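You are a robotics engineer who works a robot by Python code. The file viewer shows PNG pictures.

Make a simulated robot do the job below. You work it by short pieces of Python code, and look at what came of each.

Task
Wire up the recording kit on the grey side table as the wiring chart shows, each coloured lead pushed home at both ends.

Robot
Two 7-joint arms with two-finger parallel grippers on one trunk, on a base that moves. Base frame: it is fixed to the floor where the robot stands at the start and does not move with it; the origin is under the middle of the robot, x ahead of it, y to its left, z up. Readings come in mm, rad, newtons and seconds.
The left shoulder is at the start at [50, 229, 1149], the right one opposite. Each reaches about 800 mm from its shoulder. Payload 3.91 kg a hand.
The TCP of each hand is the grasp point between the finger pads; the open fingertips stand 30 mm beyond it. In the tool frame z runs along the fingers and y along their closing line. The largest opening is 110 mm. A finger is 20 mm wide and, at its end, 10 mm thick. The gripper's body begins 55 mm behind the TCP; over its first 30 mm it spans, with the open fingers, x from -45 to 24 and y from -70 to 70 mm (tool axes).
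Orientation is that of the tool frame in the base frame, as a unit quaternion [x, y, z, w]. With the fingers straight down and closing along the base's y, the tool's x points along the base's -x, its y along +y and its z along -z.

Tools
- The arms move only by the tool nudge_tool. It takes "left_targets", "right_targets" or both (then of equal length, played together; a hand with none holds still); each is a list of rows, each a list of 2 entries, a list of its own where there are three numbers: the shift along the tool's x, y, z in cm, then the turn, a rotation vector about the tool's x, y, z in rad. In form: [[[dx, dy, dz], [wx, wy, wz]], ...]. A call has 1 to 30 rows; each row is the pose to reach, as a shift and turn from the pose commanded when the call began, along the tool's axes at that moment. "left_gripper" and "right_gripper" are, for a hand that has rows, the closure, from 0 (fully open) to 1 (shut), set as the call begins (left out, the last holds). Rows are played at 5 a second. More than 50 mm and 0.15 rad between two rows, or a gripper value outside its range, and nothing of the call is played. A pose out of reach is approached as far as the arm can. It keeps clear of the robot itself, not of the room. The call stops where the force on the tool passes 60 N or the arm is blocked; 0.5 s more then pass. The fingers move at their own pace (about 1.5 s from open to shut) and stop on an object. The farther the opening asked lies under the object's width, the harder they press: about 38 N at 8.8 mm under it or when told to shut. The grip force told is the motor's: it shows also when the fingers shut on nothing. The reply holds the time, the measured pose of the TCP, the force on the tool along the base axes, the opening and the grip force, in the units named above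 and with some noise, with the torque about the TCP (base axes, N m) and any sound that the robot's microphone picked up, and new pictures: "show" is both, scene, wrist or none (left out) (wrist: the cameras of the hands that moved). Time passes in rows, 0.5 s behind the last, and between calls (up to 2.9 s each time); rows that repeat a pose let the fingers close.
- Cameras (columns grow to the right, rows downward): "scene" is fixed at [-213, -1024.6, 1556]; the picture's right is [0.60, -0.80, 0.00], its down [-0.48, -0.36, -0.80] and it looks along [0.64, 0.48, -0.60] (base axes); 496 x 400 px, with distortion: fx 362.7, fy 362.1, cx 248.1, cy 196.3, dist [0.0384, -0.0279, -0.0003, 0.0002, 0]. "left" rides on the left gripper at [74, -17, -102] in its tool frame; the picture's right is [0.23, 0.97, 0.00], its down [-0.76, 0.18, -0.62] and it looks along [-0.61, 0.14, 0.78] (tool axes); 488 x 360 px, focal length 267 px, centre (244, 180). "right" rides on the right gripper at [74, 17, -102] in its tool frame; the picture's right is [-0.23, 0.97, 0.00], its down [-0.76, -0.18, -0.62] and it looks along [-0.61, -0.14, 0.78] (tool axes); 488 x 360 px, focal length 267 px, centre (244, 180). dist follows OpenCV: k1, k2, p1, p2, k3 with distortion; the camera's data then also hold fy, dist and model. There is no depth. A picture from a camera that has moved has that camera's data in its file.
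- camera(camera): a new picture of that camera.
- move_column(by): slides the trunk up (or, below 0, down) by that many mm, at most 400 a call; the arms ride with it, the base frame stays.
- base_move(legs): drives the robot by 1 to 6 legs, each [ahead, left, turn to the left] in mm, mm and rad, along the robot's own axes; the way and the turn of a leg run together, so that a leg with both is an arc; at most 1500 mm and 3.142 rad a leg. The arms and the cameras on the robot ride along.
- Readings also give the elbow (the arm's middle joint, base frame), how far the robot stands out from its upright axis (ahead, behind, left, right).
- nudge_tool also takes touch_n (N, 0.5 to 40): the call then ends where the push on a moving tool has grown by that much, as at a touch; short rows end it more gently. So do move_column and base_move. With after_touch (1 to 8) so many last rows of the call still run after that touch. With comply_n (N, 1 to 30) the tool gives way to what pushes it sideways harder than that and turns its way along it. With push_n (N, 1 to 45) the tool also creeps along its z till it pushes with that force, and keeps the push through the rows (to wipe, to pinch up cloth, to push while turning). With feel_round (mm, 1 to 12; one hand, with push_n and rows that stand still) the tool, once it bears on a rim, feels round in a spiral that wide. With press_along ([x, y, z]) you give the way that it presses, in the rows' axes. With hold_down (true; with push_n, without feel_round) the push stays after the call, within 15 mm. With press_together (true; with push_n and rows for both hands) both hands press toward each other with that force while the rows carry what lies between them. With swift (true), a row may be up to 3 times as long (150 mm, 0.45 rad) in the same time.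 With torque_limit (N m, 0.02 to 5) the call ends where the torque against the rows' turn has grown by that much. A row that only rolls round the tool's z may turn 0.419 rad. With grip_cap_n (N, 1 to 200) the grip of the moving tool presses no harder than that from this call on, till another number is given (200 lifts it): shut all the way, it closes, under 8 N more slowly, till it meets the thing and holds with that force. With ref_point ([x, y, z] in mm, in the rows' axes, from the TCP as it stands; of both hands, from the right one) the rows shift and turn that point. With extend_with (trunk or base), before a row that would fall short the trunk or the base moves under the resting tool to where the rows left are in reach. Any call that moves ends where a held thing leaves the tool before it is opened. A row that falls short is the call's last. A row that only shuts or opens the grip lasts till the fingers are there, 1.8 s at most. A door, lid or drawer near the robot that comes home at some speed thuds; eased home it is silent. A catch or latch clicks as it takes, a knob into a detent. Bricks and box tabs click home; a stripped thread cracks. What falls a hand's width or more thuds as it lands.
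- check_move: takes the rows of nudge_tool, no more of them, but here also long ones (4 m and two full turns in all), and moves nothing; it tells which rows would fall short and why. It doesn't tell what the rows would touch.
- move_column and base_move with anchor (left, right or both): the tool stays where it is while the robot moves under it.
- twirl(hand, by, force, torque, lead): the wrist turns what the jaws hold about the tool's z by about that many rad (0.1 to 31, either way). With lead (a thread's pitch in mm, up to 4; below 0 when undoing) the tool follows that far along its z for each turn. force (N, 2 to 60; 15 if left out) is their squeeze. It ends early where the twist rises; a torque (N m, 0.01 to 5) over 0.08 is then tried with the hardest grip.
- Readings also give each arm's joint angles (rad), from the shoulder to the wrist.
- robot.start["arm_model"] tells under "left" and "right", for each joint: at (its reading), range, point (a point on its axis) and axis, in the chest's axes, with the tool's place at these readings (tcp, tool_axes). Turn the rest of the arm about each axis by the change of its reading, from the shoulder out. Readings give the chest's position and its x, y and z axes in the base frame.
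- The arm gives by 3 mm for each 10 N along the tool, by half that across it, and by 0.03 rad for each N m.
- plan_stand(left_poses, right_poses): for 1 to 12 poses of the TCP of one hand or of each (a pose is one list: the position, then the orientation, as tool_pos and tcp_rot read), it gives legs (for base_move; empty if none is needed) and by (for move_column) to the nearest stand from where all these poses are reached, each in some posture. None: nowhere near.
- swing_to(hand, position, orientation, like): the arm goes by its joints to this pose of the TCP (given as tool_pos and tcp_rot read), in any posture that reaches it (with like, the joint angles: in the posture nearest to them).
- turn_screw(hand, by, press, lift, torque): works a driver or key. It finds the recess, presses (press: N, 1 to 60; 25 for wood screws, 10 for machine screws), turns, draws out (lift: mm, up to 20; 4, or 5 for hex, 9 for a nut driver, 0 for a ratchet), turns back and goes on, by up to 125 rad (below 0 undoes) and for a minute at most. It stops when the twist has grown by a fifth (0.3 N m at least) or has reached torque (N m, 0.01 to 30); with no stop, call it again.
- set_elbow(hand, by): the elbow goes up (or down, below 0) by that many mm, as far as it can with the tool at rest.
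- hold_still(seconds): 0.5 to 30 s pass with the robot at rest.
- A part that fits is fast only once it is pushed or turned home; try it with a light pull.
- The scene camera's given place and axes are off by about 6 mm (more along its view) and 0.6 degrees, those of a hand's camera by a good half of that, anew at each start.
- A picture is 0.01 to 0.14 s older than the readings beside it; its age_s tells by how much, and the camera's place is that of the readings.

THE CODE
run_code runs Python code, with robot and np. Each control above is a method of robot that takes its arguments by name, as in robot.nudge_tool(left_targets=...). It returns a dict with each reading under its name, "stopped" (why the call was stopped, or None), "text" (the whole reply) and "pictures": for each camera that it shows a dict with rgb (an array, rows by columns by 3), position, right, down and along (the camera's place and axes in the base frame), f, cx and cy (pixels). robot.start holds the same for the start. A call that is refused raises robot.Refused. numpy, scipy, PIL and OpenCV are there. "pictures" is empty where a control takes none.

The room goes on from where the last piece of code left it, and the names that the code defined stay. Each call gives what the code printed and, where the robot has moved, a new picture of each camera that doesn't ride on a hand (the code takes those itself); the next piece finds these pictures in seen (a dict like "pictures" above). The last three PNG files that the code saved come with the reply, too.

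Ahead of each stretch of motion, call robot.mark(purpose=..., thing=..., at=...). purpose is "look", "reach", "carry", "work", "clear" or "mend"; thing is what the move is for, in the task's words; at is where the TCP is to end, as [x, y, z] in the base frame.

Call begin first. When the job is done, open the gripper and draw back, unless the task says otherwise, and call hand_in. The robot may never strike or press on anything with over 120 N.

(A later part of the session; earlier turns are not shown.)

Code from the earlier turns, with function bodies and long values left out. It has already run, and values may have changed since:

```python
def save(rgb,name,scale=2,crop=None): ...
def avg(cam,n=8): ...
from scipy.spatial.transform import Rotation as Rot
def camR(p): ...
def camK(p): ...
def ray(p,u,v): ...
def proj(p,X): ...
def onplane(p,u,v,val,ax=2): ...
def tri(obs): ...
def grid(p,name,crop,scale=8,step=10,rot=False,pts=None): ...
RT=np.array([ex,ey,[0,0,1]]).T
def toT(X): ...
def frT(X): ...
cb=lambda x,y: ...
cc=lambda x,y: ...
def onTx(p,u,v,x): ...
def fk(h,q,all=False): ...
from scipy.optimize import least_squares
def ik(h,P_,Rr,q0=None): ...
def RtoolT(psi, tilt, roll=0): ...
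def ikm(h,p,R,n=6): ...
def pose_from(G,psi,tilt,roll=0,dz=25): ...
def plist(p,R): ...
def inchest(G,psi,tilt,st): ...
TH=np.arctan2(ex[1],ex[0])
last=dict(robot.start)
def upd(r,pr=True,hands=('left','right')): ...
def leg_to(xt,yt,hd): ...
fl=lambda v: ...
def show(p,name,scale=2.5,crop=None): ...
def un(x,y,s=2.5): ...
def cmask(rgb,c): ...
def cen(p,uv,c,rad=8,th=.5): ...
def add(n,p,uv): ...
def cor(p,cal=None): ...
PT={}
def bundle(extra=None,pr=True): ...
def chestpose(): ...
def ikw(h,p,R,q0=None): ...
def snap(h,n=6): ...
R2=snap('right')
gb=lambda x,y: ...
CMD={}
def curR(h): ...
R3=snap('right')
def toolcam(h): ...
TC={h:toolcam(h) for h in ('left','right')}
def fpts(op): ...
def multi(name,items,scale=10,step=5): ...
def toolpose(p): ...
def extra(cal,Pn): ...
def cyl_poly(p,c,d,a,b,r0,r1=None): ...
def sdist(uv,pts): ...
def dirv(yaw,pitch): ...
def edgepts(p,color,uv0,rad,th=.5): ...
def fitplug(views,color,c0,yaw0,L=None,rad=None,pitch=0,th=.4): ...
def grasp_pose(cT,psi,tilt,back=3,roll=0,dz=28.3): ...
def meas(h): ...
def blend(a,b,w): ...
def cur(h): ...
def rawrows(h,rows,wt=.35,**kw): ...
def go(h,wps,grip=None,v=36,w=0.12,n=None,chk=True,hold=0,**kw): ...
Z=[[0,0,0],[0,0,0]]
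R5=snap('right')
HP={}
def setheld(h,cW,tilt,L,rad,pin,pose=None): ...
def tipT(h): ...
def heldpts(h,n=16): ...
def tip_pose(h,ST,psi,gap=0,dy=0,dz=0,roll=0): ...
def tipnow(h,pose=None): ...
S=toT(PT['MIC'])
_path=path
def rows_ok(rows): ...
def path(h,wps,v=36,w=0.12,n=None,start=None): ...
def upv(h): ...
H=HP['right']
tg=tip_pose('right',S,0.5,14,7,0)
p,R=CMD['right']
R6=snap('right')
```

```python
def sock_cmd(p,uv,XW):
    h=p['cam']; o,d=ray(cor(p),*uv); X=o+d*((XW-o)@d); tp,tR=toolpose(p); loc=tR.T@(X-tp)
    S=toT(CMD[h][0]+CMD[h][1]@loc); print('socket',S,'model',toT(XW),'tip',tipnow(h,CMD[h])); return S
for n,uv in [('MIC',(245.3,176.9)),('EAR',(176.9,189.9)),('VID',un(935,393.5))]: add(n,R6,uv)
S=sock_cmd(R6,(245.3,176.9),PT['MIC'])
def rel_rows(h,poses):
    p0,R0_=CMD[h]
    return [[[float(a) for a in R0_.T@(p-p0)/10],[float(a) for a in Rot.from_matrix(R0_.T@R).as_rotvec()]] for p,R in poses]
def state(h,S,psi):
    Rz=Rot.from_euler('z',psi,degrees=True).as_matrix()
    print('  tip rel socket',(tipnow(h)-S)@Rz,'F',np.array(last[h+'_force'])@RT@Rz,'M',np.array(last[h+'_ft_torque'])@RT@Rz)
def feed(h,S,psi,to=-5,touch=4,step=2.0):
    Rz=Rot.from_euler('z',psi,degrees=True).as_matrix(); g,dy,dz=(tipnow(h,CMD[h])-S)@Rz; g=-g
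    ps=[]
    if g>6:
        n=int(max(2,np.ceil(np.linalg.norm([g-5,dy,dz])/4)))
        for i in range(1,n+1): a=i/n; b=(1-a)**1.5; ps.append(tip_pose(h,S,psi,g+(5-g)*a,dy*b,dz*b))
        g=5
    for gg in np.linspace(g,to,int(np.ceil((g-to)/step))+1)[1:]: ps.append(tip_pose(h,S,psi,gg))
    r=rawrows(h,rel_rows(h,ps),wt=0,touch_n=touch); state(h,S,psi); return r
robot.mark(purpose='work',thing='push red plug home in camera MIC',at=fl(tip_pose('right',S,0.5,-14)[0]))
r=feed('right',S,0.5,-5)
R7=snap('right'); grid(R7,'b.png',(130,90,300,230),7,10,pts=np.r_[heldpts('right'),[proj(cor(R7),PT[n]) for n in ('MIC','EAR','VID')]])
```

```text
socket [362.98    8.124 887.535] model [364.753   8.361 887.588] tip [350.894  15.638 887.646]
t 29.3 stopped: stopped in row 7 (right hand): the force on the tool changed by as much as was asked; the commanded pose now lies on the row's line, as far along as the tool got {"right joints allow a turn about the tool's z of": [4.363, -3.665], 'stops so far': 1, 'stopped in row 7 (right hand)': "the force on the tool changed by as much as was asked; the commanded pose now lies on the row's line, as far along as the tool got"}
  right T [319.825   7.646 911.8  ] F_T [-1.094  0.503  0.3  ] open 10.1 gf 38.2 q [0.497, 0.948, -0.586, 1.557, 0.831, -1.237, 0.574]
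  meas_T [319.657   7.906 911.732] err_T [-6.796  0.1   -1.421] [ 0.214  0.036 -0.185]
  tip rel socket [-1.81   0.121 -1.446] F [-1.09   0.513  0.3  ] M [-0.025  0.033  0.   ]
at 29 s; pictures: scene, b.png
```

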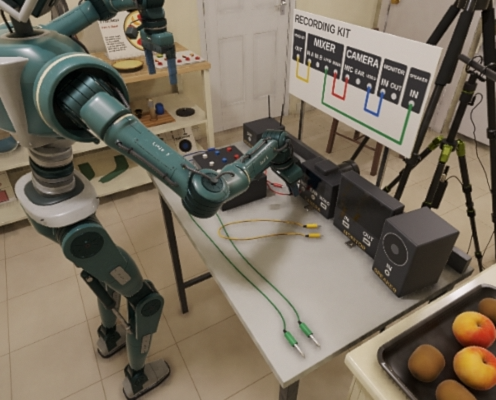

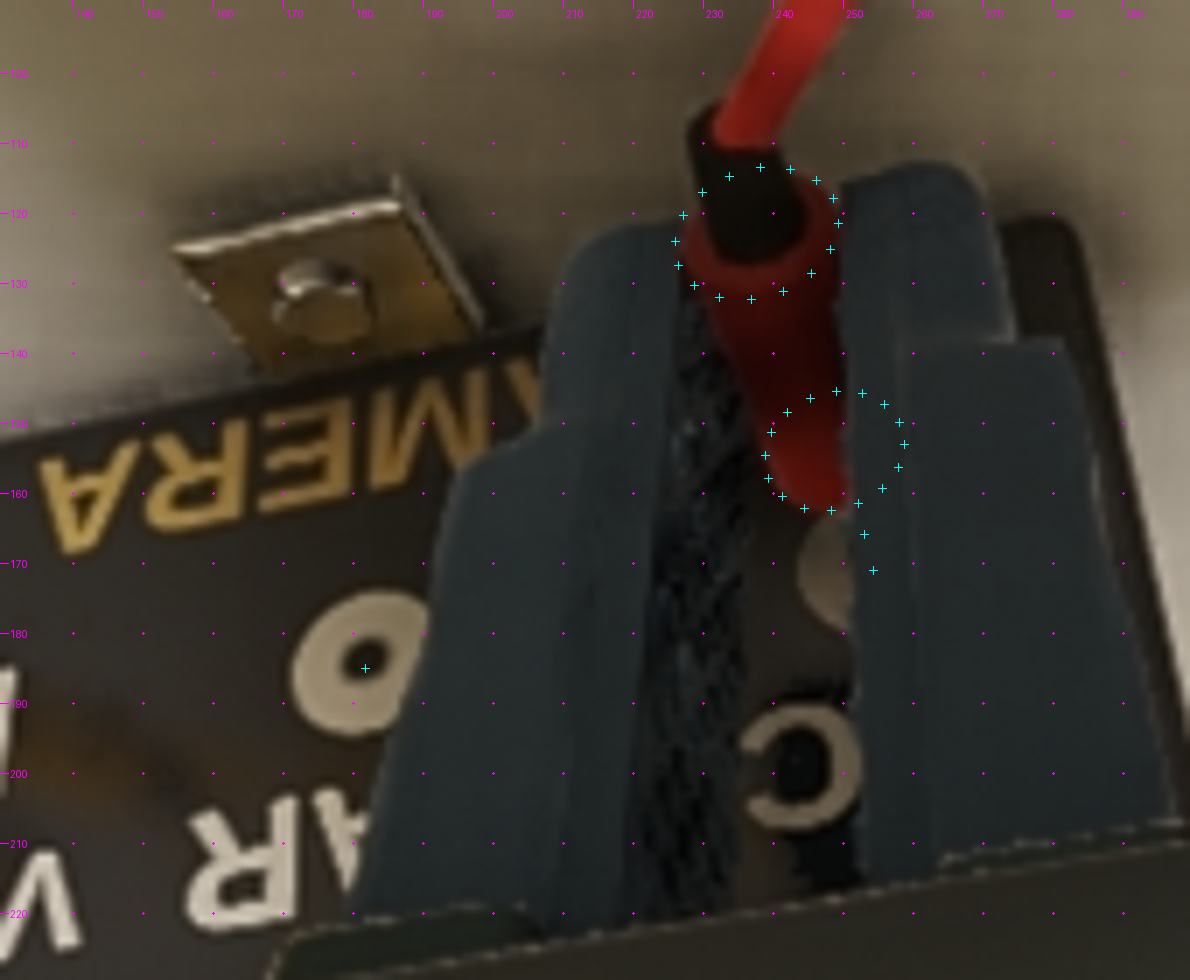

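```python
print(last['text'])
grid(R6,'a.png',(330,45,410,115),12,5)
q=cor(R6); A=toT(onplane(q,*un(364,643),856.7));print(A)
for n in ('r1','r2'):
    A=toT(onplane(cor(R2),*{'r2':(292.5,67.1),'r1':(276.3,37.4)}[n],856.7)); print(n,np.linalg.norm(A-toT(PT[n])))
print(np.linalg.norm(onplane(cor(R3),252.7,116,856.7)-PT['r2']))
# socket in the tool frame, with the face at the pin's tip
tp,tR=toolpose(R7)
for pin in (14,15,16):
    H=HP['right']; tip=H['c']+H['d']*(H['L']/2+pin); o,d=ray(cor(TC['right']),254.0,170.1)
    X=o+d*((tip-o)@H['d'])/(d@H['d']); print(pin,'dy',(X-tip)[1],'up',(X-tip)@upv('right'))
    o,d=ray(cor(TC['right']),181.5,184.1); X2=o+d*((tip-o)@H['d'])/(d@H['d']); print('   spacing',X2-X)
```

```text
t: 29.3
left_tool_pos: [496.4, -154.1, 1212.2]
left_tcp_rot: [0.092, 0.996, 0.0, 0.0]
left_force: [0.8, 0.7, -0.3]
left_ft_torque: [-0.02, 0.01, -0.02]
left_opening: 109.9
left_grip_force: 0.0
left_joint angles: [1.871, 0.257, -1.419, 1.801, -1.232, 1.719, -1.546]
left_elbow: [538.5, 137.2, 1349.0]
right_tool_pos: [582.6, -582.2, 911.8]
right_tcp_rot: [0.198, 0.961, -0.037, 0.187]
right_force: [-0.8, 0.9, 0.3]
right_ft_torque: [-0.01, 0.04, 0.0]
right_opening: 10.1
right_grip_force: 38.2
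right_joint angles: [0.497, 0.948, -0.586, 1.557, 0.831, -1.237, 0.574]
right_elbow: [218.2, -577.4, 1099.4]
right joints allow a turn about the tool's z of: [4.363, -3.665]
trunk travel left (down, up): [-479.0, 24.0]
robot x, y, heading: [150.5, -84.3, -0.187]
stands out: [537.0, 295.0, 342.0, 544.0]
chest position: [152.7, -81.8, 1259.9]
chest axes: [[0.983, -0.1838, 0.0001], [0.1838, 0.983, -0.0001], [-0.0001, 0.0001, 1.0]]
stops so far: 1
stopped in row 7 (right hand): the force on the tool changed by as much as was asked; the commanded pose now lies on the row's line, as far along as the tool got
[345.726  78.333 856.7  ]
r1 28.52707251234972
r2 28.00654757335009
26.842011349229416
14 dy 0.2906709401390266 up 3.2075397392356675
   spacing [ -0.119 -48.619  -0.294]
15 dy 0.17118860817468828 up 2.5958236661400216
   spacing [ -0.12  -48.959  -0.296]
16 dy 0.051706276210349955 up 1.9841075930443175
   spacing [ -0.121 -49.299  -0.298]
at 29 s; pictures: a.png
```

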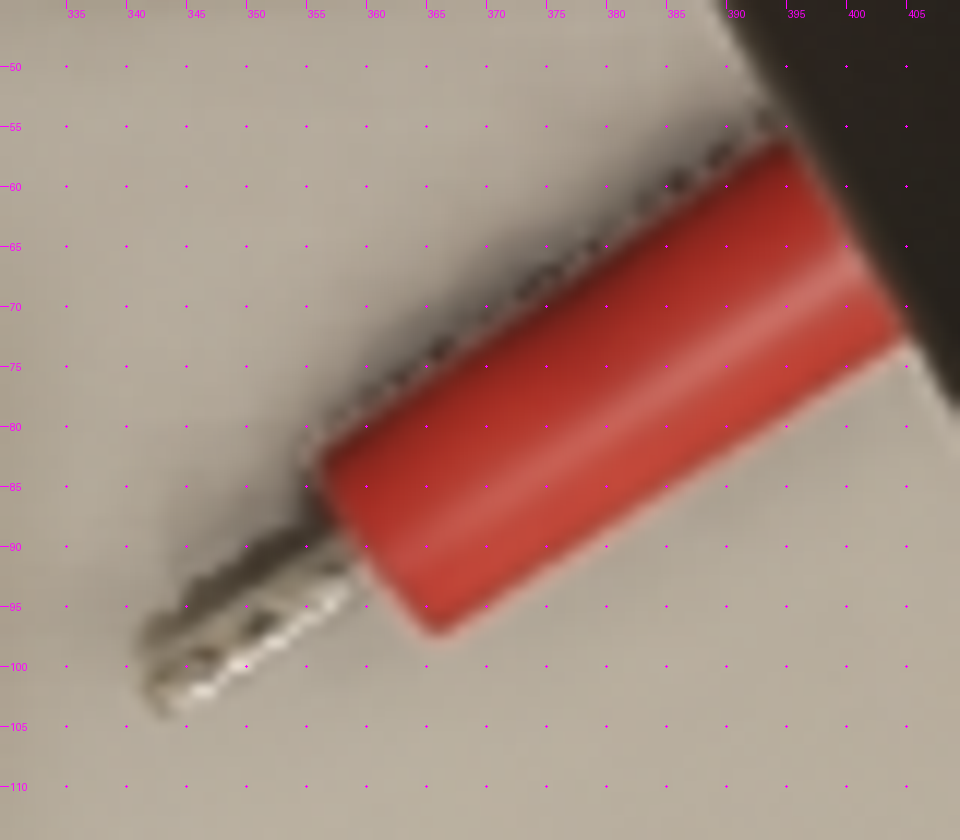

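```python
t=tipnow('right',CMD['right']); S=t+[1.0,0.15,2.4]; print(S)
ps=[tip_pose('right',S,0.5,g) for g in (2,1,-0.5,-2,-3.5,-5)]
r=rawrows('right',rel_rows('right',ps),wt=0,touch_n=4); state('right',S,0.5)
R8=snap('right'); grid(R8,'b.png',(130,90,300,230),7,10,pts=np.r_[heldpts('right'),[proj(cor(R8),PT[n]) for n in ('MIC','EAR','VID')]])
```

```text
[362.169   8.379 888.489]
t 31.2 stopped: stopped in row 6 (right hand): the force on the tool changed by as much as was asked; the commanded pose now lies on the row's line, as far along as the tool got {"right joints allow a turn about the tool's z of": [4.189, -3.665], 'stops so far': 1, 'stopped in row 6 (right hand)': "the force on the tool changed by as much as was asked; the commanded pose now lies on the row's line, as far along as the tool got"}
  right T [323.404   8.45  915.4  ] F_T [-0.75   0.217  2.2  ] open 10.1 gf 37.9 q [0.513, 0.939, -0.588, 1.545, 0.829, -1.244, 0.56]
  meas_T [324.46    9.075 914.701] err_T [-1.182  1.015  0.594] [ 0.029 -0.124  0.095]
  tip rel socket [3.882 1.106 0.683] F [-0.748  0.224  2.2  ] M [-0.    -0.076 -0.02 ]
at 31 s; pictures: scene, b.png
```

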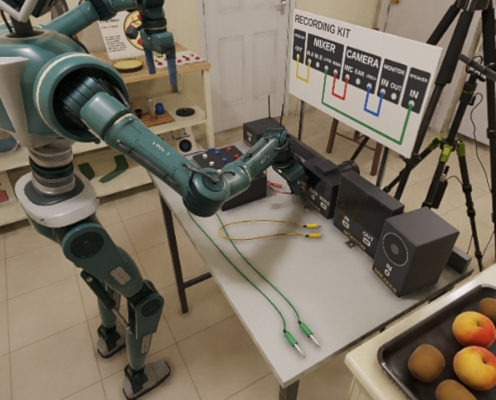

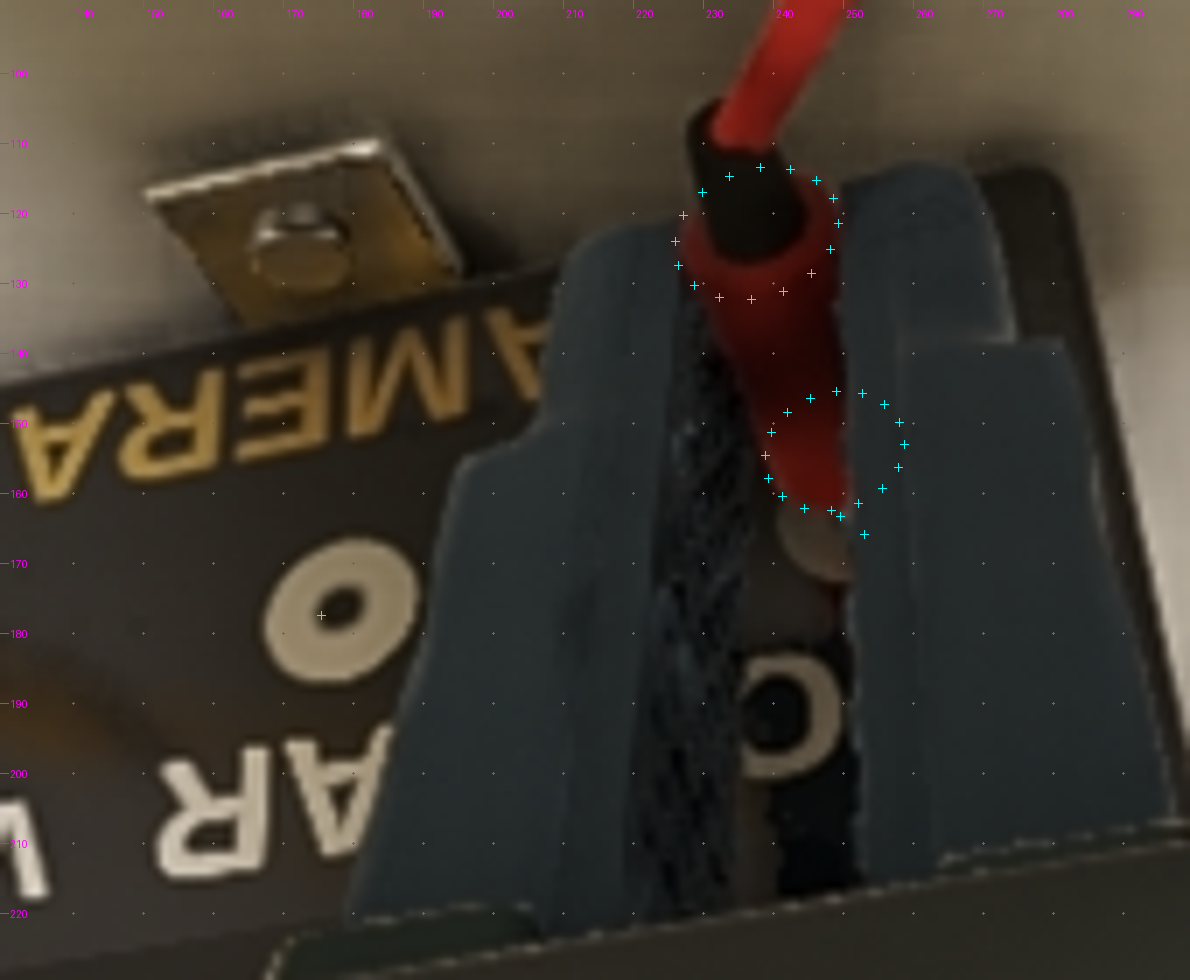

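```python
def push(h,S,psi,F,n=10,dz=0,dy=0,**kw):
    row=[[float(a) for a in (upv(h)*dz+np.array([0,dy,0]))/10],[0,0,0]]
    r=rawrows(h,[row]*n,push_n=F,press_along=[float(a) for a in HP[h]['d']],**kw); state(h,S,psi); return r
r=push('right',S,0.5,12,10,dz=0.4)
R9=snap('right'); grid(R9,'b.png',(130,90,300,230),7,10,pts=np.r_[heldpts('right'),[proj(cor(R9),PT[n]) for n in ('MIC','EAR','VID')]])
```

```text
t 33.4 stopped: None {'left_mean force': [-0.11, -0.16, -0.04], 'right_mean force': [-7.93, 2.92, 2.5], "right joints allow a turn about the tool's z of": [4.189, -3.665], 'stops so far': 1}
  right T [328.442   8.911 915.8  ] F_T [-10.999  -0.562   3.8  ] open 10.1 gf 38.4 q [0.545, 0.916, -0.597, 1.501, 0.834, -1.264, 0.536]
  meas_T [329.295   8.592 915.921] err_T [ 4.836 -0.484  0.82 ] [-0.169  1.023 -0.143]
  tip rel socket [8.25  0.405 1.164] F [-11.004  -0.466   3.8  ] M [-0.005  0.215 -0.02 ]
at 33 s; pictures: scene, b.png
```

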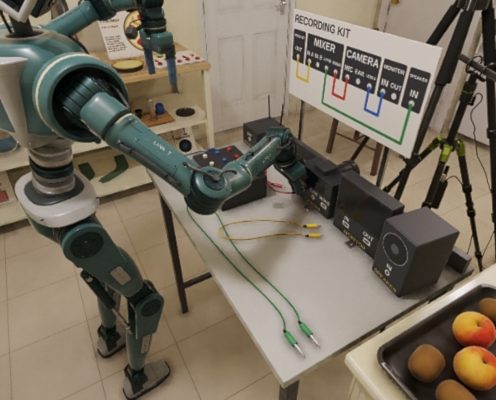

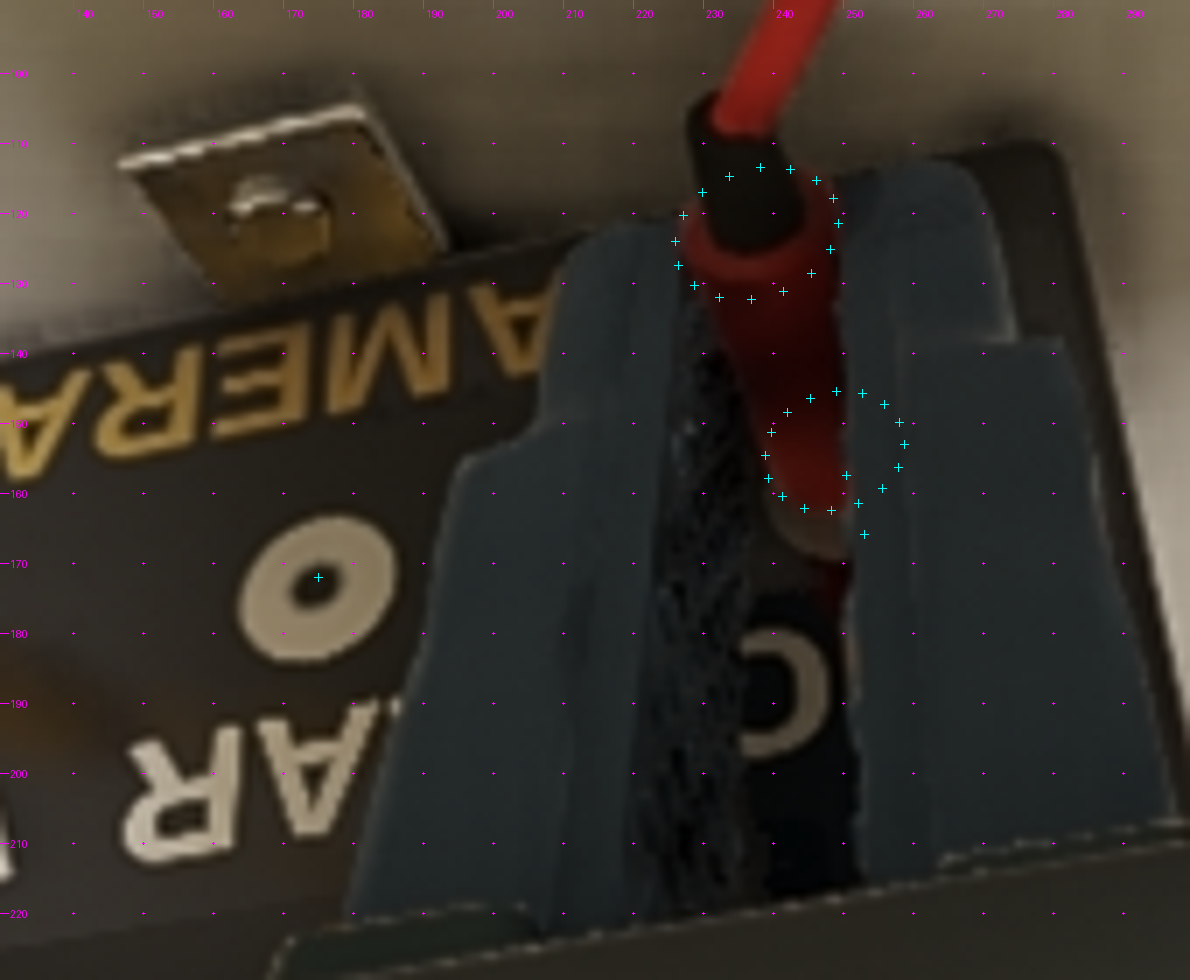

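```python
r=push('right',S,0.5,18,10,dz=0.7)
R9=snap('right'); grid(R9,'b.png',(130,90,300,230),7,10,pts=np.r_[heldpts('right'),[proj(cor(R9),PT[n]) for n in ('MIC','EAR','VID')]])
```

```text
t 35.6 stopped: None {'left_mean force': [-0.03, 0.02, -0.03], 'right_mean force': [-13.87, 5.09, 3.42], "right joints allow a turn about the tool's z of": [4.014, -3.665], 'heard': 'snap', 'stops so far': 1}
  right T [333.367   8.885 915.4  ] F_T [-17.429  -1.086   3.3  ] open 10.1 gf 38.3 q [0.567, 0.901, -0.6, 1.47, 0.838, -1.274, 0.517]
  meas_T [333.929   8.78  915.29 ] err_T [ 4.623  0.187 -1.33 ] [-0.106  0.464  0.144]
  tip rel socket [12.671  0.609  0.201] F [-17.438  -0.934   3.3  ] M [ 0.004  0.372 -0.06 ]
at 36 s; pictures: scene, b.png
```

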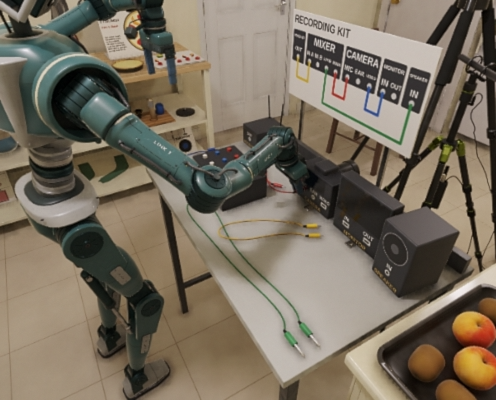

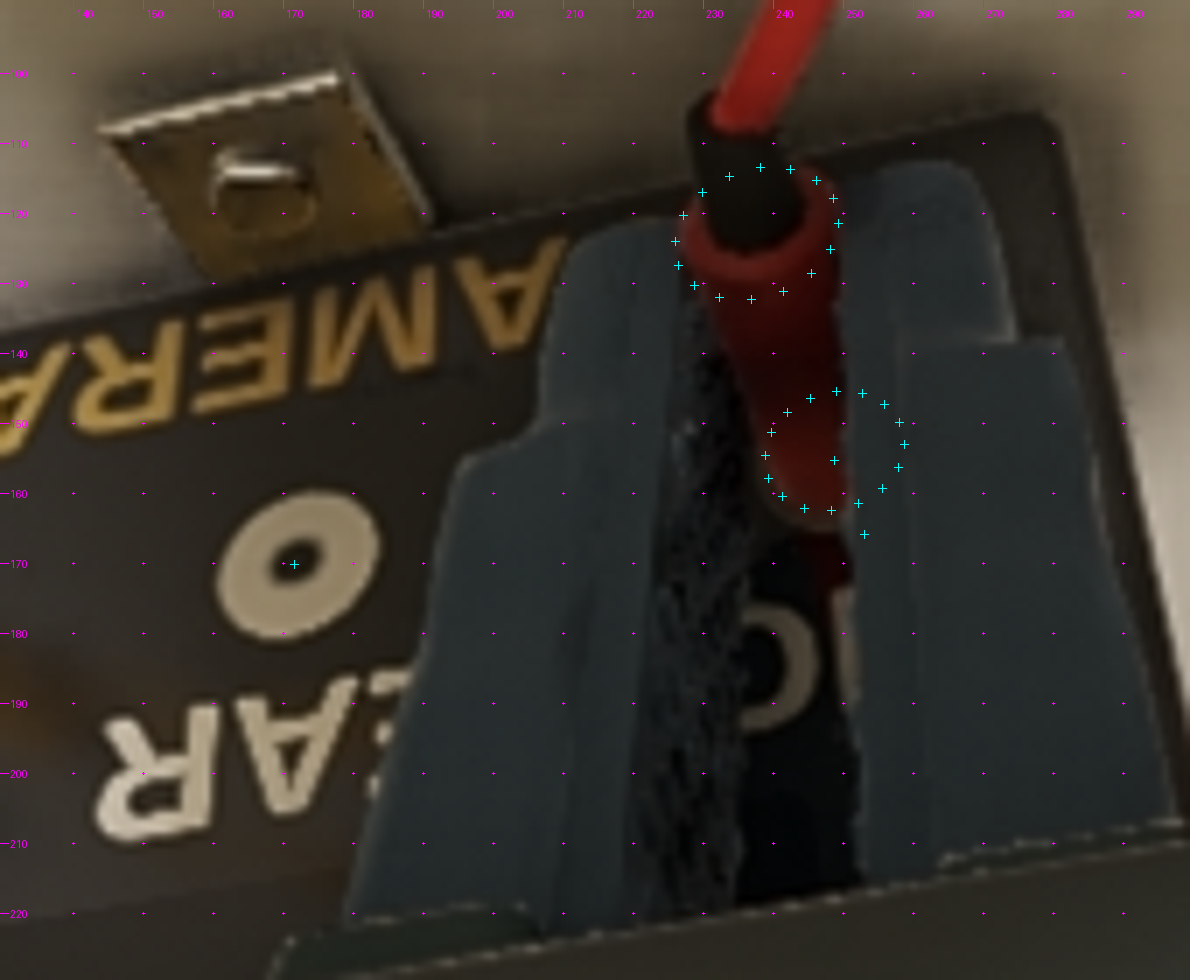

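```python
def tug(h,S,psi,F=2.5,n=5):
    r=rawrows(h,[Z]*n,push_n=F,press_along=[float(-a) for a in HP[h]['d']]); state(h,S,psi); return r
r=tug('right',S,0.5)
R10=snap('right'); grid(R10,'b.png',(130,90,300,230),7,10,pts=np.r_[heldpts('right'),[proj(cor(R10),PT[n]) for n in ('MIC','EAR','VID')]])
```

```text
t 36.9 stopped: None {'left_mean force': [-0.03, 0.13, -0.06], 'right_mean force': [1.55, -1.35, 0.2], "right joints allow a turn about the tool's z of": [4.189, -3.665], 'stops so far': 1}
  right T [333.241   8.175 913.8  ] F_T [ 6.447 -0.014 -0.2  ] open 10.1 gf 38.0 q [0.536, 0.92, -0.59, 1.51, 0.824, -1.243, 0.541]
  meas_T [333.596   9.263 914.771] err_T [-0.332  0.483 -0.519] [ 0.281 -1.685 -0.029]
  tip rel socket [13.108  1.195  0.898] F [ 6.447 -0.07  -0.2  ] M [-0.033 -0.101  0.   ]
at 37 s; pictures: scene, b.png
```

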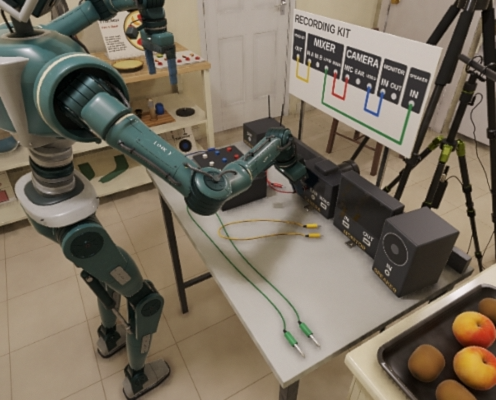

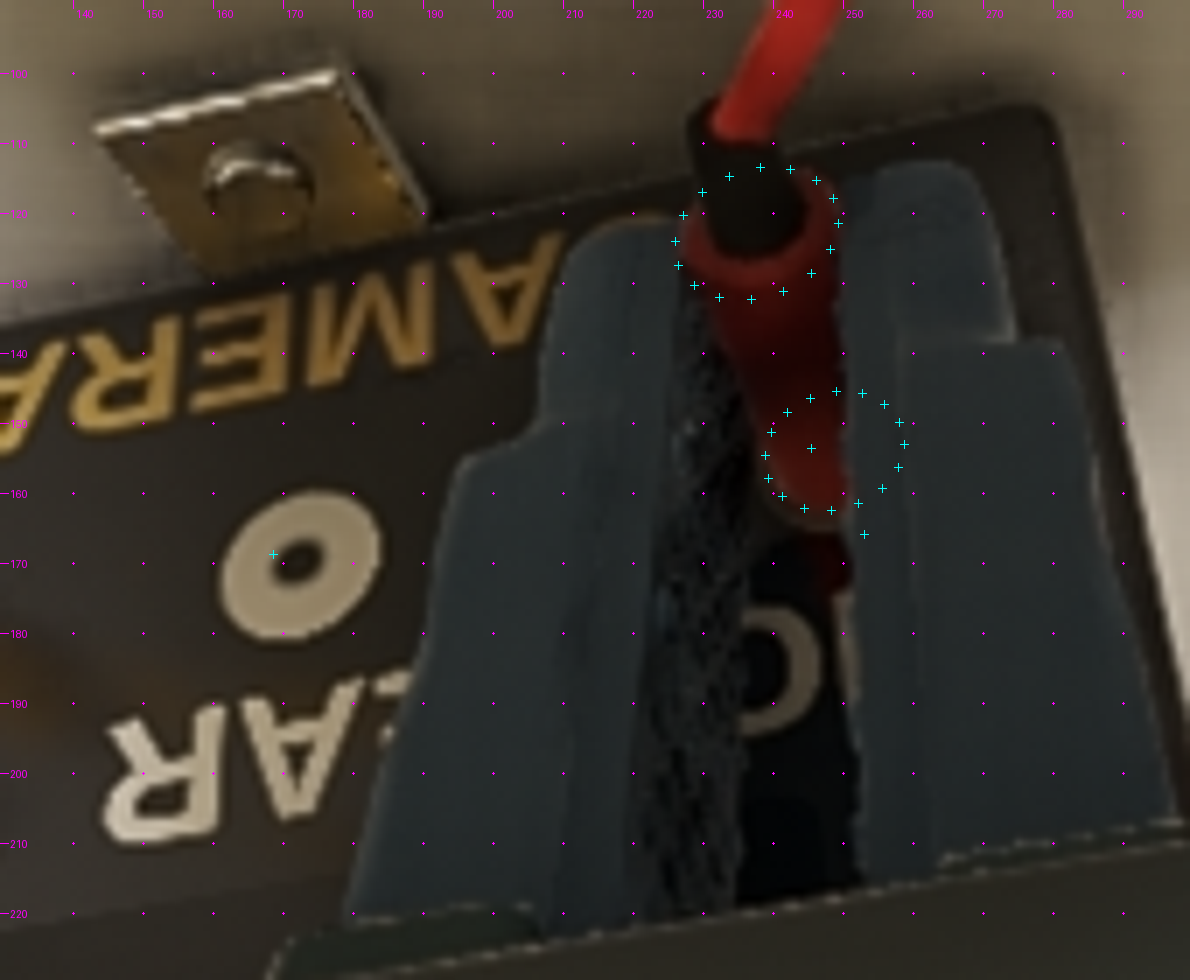

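```python
def release(h,op=28):
    r=rawrows(h,[Z],wt=1,**{h+'_gripper':1-op/110}); return r
robot.mark(purpose='clear',thing='red plug in camera MIC',at=fl(CMD['right'][0]+[0,0,40]))
release('right',30)
q=cor(R6); A=toT(onplane(q,342,100.5,856.7)); B=toT(onplane(q,399,64,856.7)); d=(A-B)/np.linalg.norm(A-B); ps=np.degrees(np.arctan2(d[1],d[0])); c1=A-28*d; print(c1,ps)
robot.mark(purpose='reach',thing='other red plug',at=fl(grasp_pose(c1,ps,15)[0]))
p,R=CMD['right']
r=go('right',[(p-R[:,2]*30,R),pose_from(c1-22*d+[0,0,62],ps,18,dz=28.3)],v=25)
R11=snap('right'); show(R11,'r.png')
```

```text
t 38.0 stopped: None {'left_mean force': [0.13, 0.1, -0.09], 'right_mean force': [-0.25, -0.38, 0.1], "right joints allow a turn about the tool's z of": [4.189, -3.665], 'stops so far': 1}
  right T [333.424   8.255 913.8  ] F_T [-0.051 -0.132 -0.2  ] open 30.4 gf 0.0 q [0.536, 0.918, -0.592, 1.506, 0.822, -1.243, 0.541]
  meas_T [333.729   9.337 914.704] err_T [ 0.133  0.074 -0.067] [-0.006 -0.017 -0.013]
[328.509 101.479 856.7  ] -56.16767268291854
t 41.5 stopped: None {"right joints allow a turn about the tool's z of": [2.269, -5.061], 'stops so far': 1}
  right T [309.674 126.243 947.2  ] F_T [ 0.098 -0.721  0.2  ] open 30.4 gf 0.1 q [0.726, 0.489, -0.613, 1.459, 0.447, -1.874, 1.602]
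  meas_T [309.578 126.96  946.294] err_T [-1.813 -0.058  0.679] [-0.097  0.578  0.167]
at 42 s; pictures: scene, r.png
```

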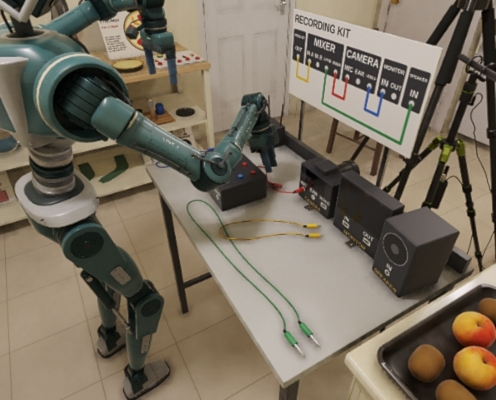

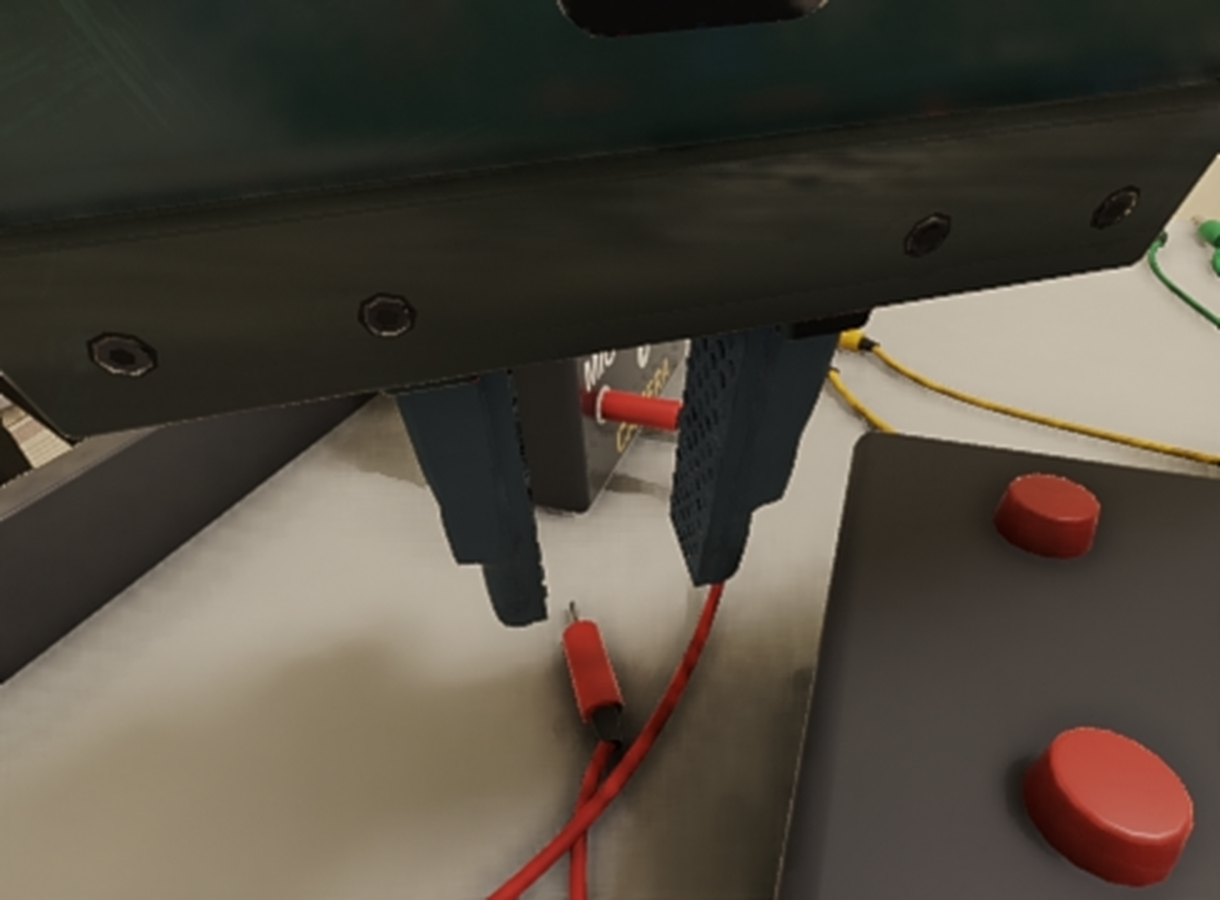

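```python
ZP=856.4
def fitplug_z(p,color,uv,psi0,L,rad,z,th=.4):
    q=cor(p); c0=onplane(q,*uv,z); e=edgepts(p,color,uv,45,th); x=np.r_[c0[:2],TH+np.radians(psi0)]
    for it in range(3):
        c=np.r_[x[:2],z]; rel=cyl_poly(q,c,dirv(x[2],0),-L/2-10,-L/2,3,4); body=cyl_poly(q,c,dirv(x[2],0),-L/2,L/2,rad); ee=e[(sdist(rel,e)>1.5)&(np.abs(sdist(body,e))<5)]
        s=least_squares(lambda x:sdist(cyl_poly(q,np.r_[x[:2],z],dirv(x[2],0),-L/2,L/2,rad),ee),x,loss='soft_l1',f_scale=.3); x=s.x
    c=np.r_[x[:2],z]; psi=np.degrees(x[2]-TH); print('plug',toT(c),'psi',round(psi,2),'rms',np.sqrt(np.mean(s.fun**2)).round(2),'mean',s.fun.mean().round(2))
    return toT(c),psi
c1,ps=fitplug_z(R11,'red',un(591,665),-56,28.3,6,ZP)
for uv in [un(70,437),un(1140,265)]:
    o,d=ray(cor(TC['right']),*uv); print('body corner',o+d*(-55-o[2])/d[2])
for h_ in (853,860,868):
    print([((toT(onplane(cor(R11),*un(*a),h_))-c1)@Rot.from_euler('z',ps,degrees=True).as_matrix()).round(0) for a in [(622,772),(660,718),(693,655),(714,590)]])
for a in [(c1,ps,9),((90,100,888),0,9),((55,100,888),0,9),((150,20,920),-20,9)]:
    print(ikw('right',*pose_from(*a,dz=28.3)))
print(toT(onplane(cor(R11),*un(1050,500),941)))
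```

```text
plug [330.733 105.366 856.4  ] psi -54.43 rms 0.48 mean 0.08
body corner [ 23.847  53.412 -55.   ]
body corner [ 23.875 -52.1   -55.   ]
[array([-30.,  -1.,  -3.]), array([-18., -15.,  -3.]), array([ -1., -32.,  -3.]), array([ 22., -48.,  -3.])]
[array([-34.,  -1.,   4.]), array([-23., -14.,   4.]), array([ -6., -30.,   4.]), array([ 16., -45.,   4.])]
[array([-39.,   0.,  12.]), array([-28., -13.,  12.]), array([-12., -27.,  12.]), array([  9., -42.,  12.])]
(array([ 0.698,  0.476, -0.558,  1.222,  0.54 , -1.659,  1.454]), np.float64(0.0027594267615548475))
(array([ 0.216,  1.116, -0.72 ,  2.327,  0.783, -1.506,  1.208]), np.float64(0.011361557787763498))
(array([ 0.19 ,  1.18 , -0.799,  2.429,  0.726, -1.473,  1.315]), np.float64(0.012219373173140804))
(array([ 0.195,  1.29 , -0.509,  2.167,  1.019, -1.441,  1.307]), np.float64(0.016588572790238544))
[236.433 105.011 941.   ]
at 42 s; pictures: none, as the robot has not moved
```

```python
ZC=850.8
def grasp_pose(cT,psi,tilt,back=2,clear=0.8):
    t=np.radians(tilt); ztcp=ZC+clear+30*np.cos(t)+10*np.sin(t); dz=(ztcp-cT[2])/np.cos(t)
    return pose_from(np.array(cT)-back*dirv(np.radians(psi),0),psi,tilt,0,dz)
def to_cmd(p,cT,w=0.7):
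    # a place seen in picture p, restated against the commanded pose
    h=p['cam']; tp,tR=toolpose(p); c2=toT(CMD[h][0]+CMD[h][1]@(tR.T@(frT(cT)-tp))); c2=cT+(c2-cT)*w; c2[2]=cT[2]; return c2
c1c=to_cmd(R11,c1); print(c1c)
tg=grasp_pose(c1c,ps,9)
r=go('right',[(tg[0]+[0,0,25],tg[1]),tg],grip=22,v=15,touch_n=4)
R12=snap('right'); show(R12,'r.png')
```

```text
[332.075 104.962 856.4  ]
t 45.2 stopped: stopped in row 7 (right hand): the force on the tool changed by as much as was asked; the commanded pose now lies on the row's line, as far along as the tool got {"right joints allow a turn about the tool's z of": [2.269, -4.712], 'stops so far': 1, 'stopped in row 7 (right hand)': "the force on the tool changed by as much as was asked; the commanded pose now lies on the row's line, as far along as the tool got"}
  right T [325.631 109.761 885.4  ] F_T [ 0.578 -0.074  0.5  ] open 22.2 gf 0.1 q [0.703, 0.483, -0.576, 1.223, 0.553, -1.662, 1.461]
  meas_T [326.525 108.763 884.87 ] err_T [-1.955 -1.227  2.075] [-0.341  0.288  0.252]
at 45 s; pictures: scene, r.png
```

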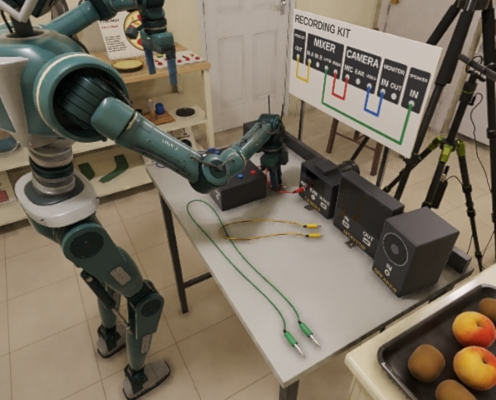

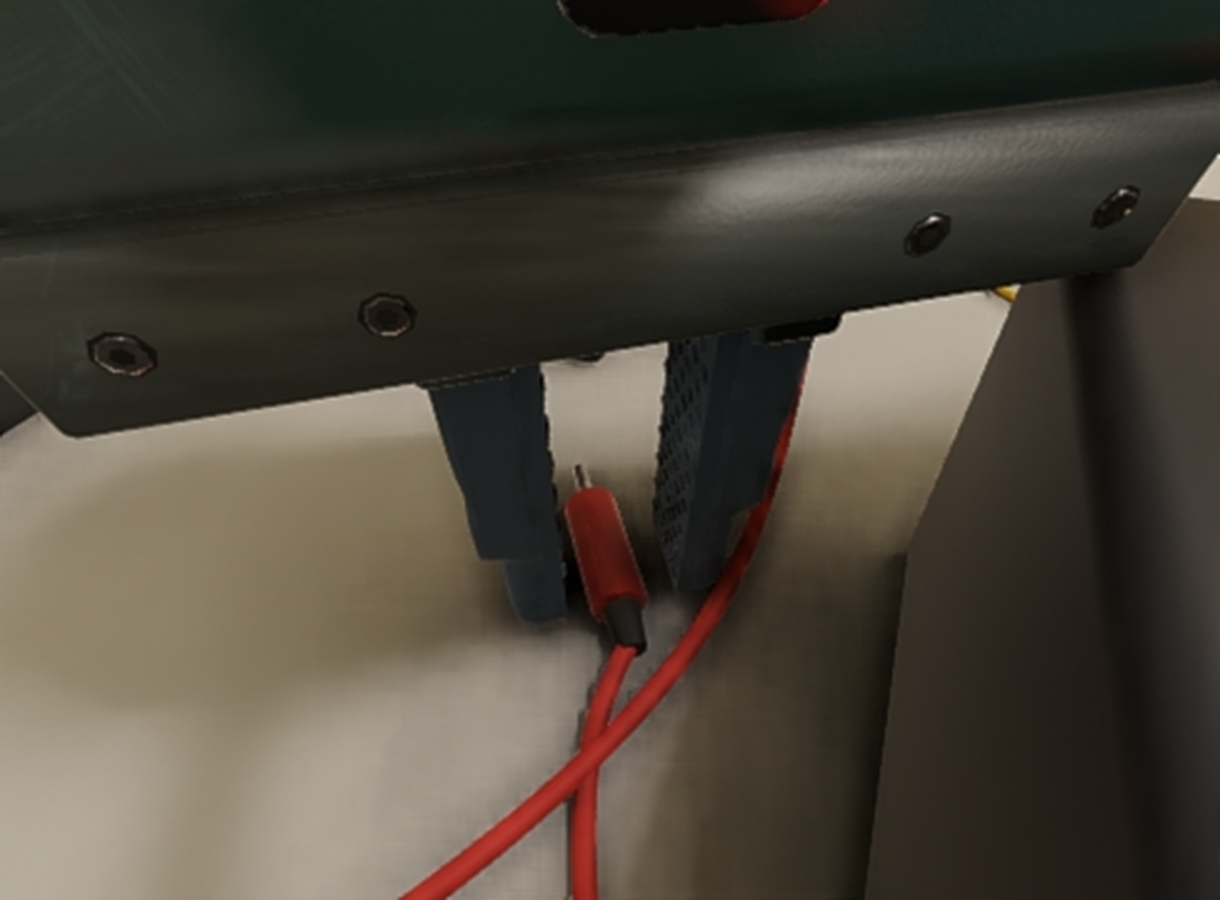

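```python
c1b,ps2=fitplug_z(R12,'red',un(604,550),-56,28.3,6,ZP)
tp,tR=toolpose(R12); loc=tR.T@(frT(c1b)-tp); print(loc,toT(tp))
p,R=CMD['right']
ps_=[(p+R[:,1]*loc[1],R),(p+R[:,1]*loc[1]-[0,0,1.],R),(p+R[:,1]*loc[1]-[0,0,2.],R)]
r=rawrows('right',rel_rows('right',ps_),touch_n=5); print(np.array(r['right_ft_torque'])@R,np.array(r['right_force'])@R)
R13=snap('right'); show(R13,'r.png')
```

```text
plug [332.908 102.561 856.4  ] psi -53.8 rms 0.93 mean 0.78
[-2.949  1.63  28.749] [327.418 107.764 884.34 ]
t 46.0 stopped: None {"right joints allow a turn about the tool's z of": [2.269, -4.712], 'stops so far': 1}
  right T [327.933 109.241 883.5  ] F_T [ 0.636 -0.704  2.6  ] open 22.2 gf 0.2 q [0.709, 0.48, -0.576, 1.215, 0.552, -1.66, 1.457]
  meas_T [327.552 109.403 883.445] err_T [-0.294 -0.313  0.587] [ 0.116  0.066 -0.116]
[ 0.082  0.08  -0.024] [-1.343  0.084 -2.419]
at 46 s; pictures: scene, r.png
```

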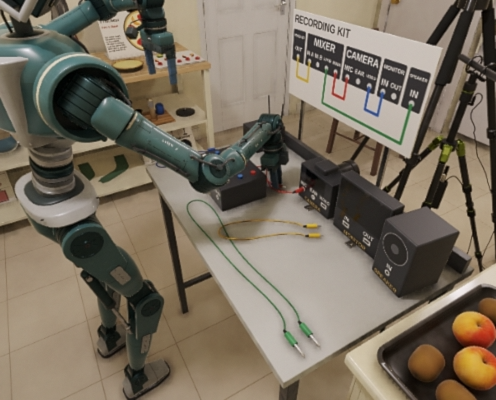

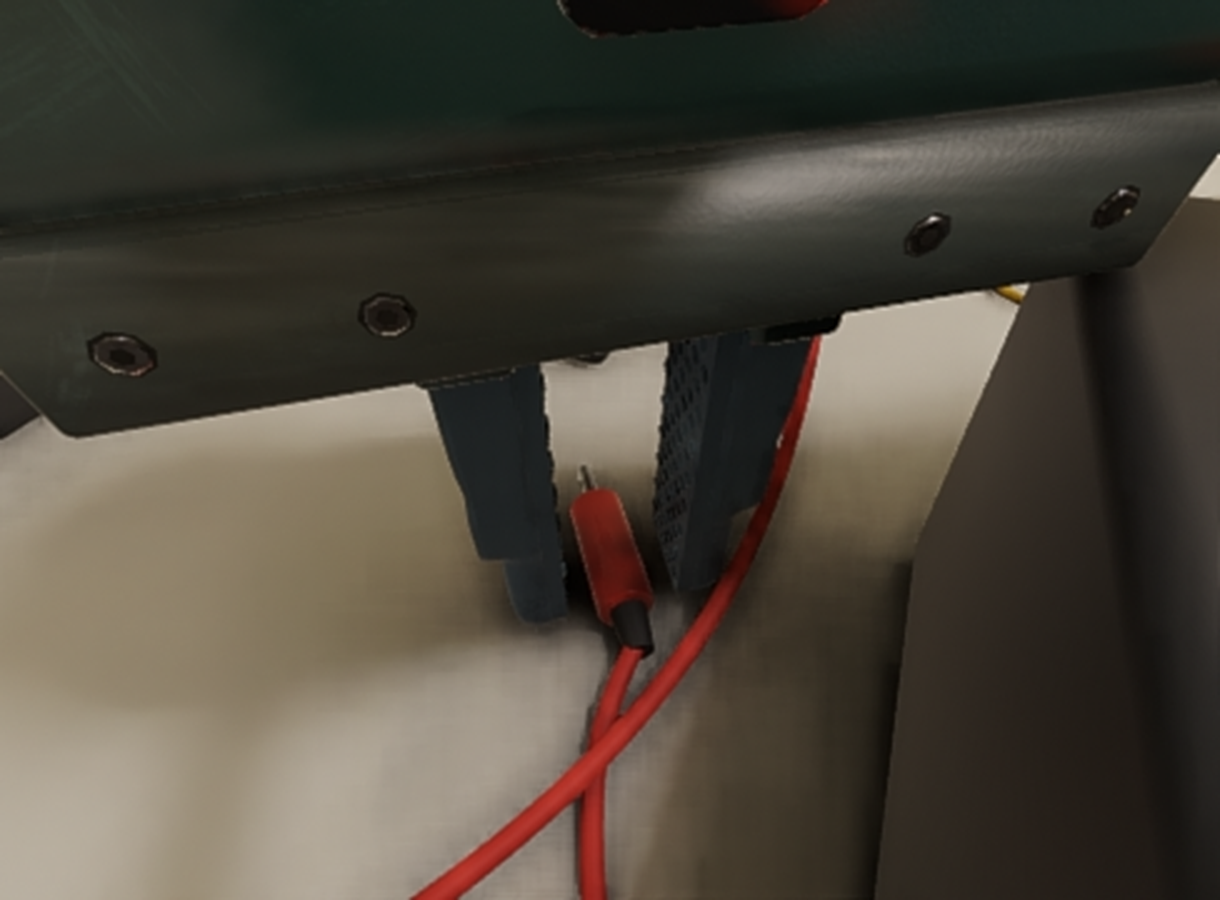

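```python
p,R=CMD['right']
r=rawrows('right',rel_rows('right',[(p+[0,0,.4],R)]),right_gripper=1.0)
R14=snap('right')
def setheld2(h,p,uv_front_top,tilt,L,rad,pin,upoff):
    # plug axis lies in the finger mid-plane at upoff below the TCP; its place along the axis comes from the picture
    t=np.radians(tilt); d=np.array([-np.cos(t),0,np.sin(t)]); u=np.array([-np.sin(t),0,-np.cos(t)]); q=cor(TC[h])
    f=lambda a: cyl_poly(q,u*upoff+d*a[0],d,-L/2,L/2,rad)[:,1].max()-uv_front_top
    a=least_squares(f,[10.]).x[0]; HP[h]=dict(c=u*upoff+d*a,d=d,tilt=tilt,L=L,r=rad,pin=pin); print(HP[h]['c'])
grid(R14,'a.png',(200,85,290,185),11,5)
print(r['right_opening'])
```

```text
t 46.8 stopped: None {"right joints allow a turn about the tool's z of": [2.269, -4.712], 'stops so far': 1}
  right T [327.761 109.384 883.3  ] F_T [-0.229  0.773  2.6  ] open 10.4 gf 38.0 q [0.71, 0.48, -0.576, 1.211, 0.555, -1.662, 1.456]
  meas_T [328.08  108.931 883.686] err_T [ 0.337 -0.676  0.223] [ 0.015  0.247 -0.052]
10.4
at 47 s; pictures: scene, a.png
```

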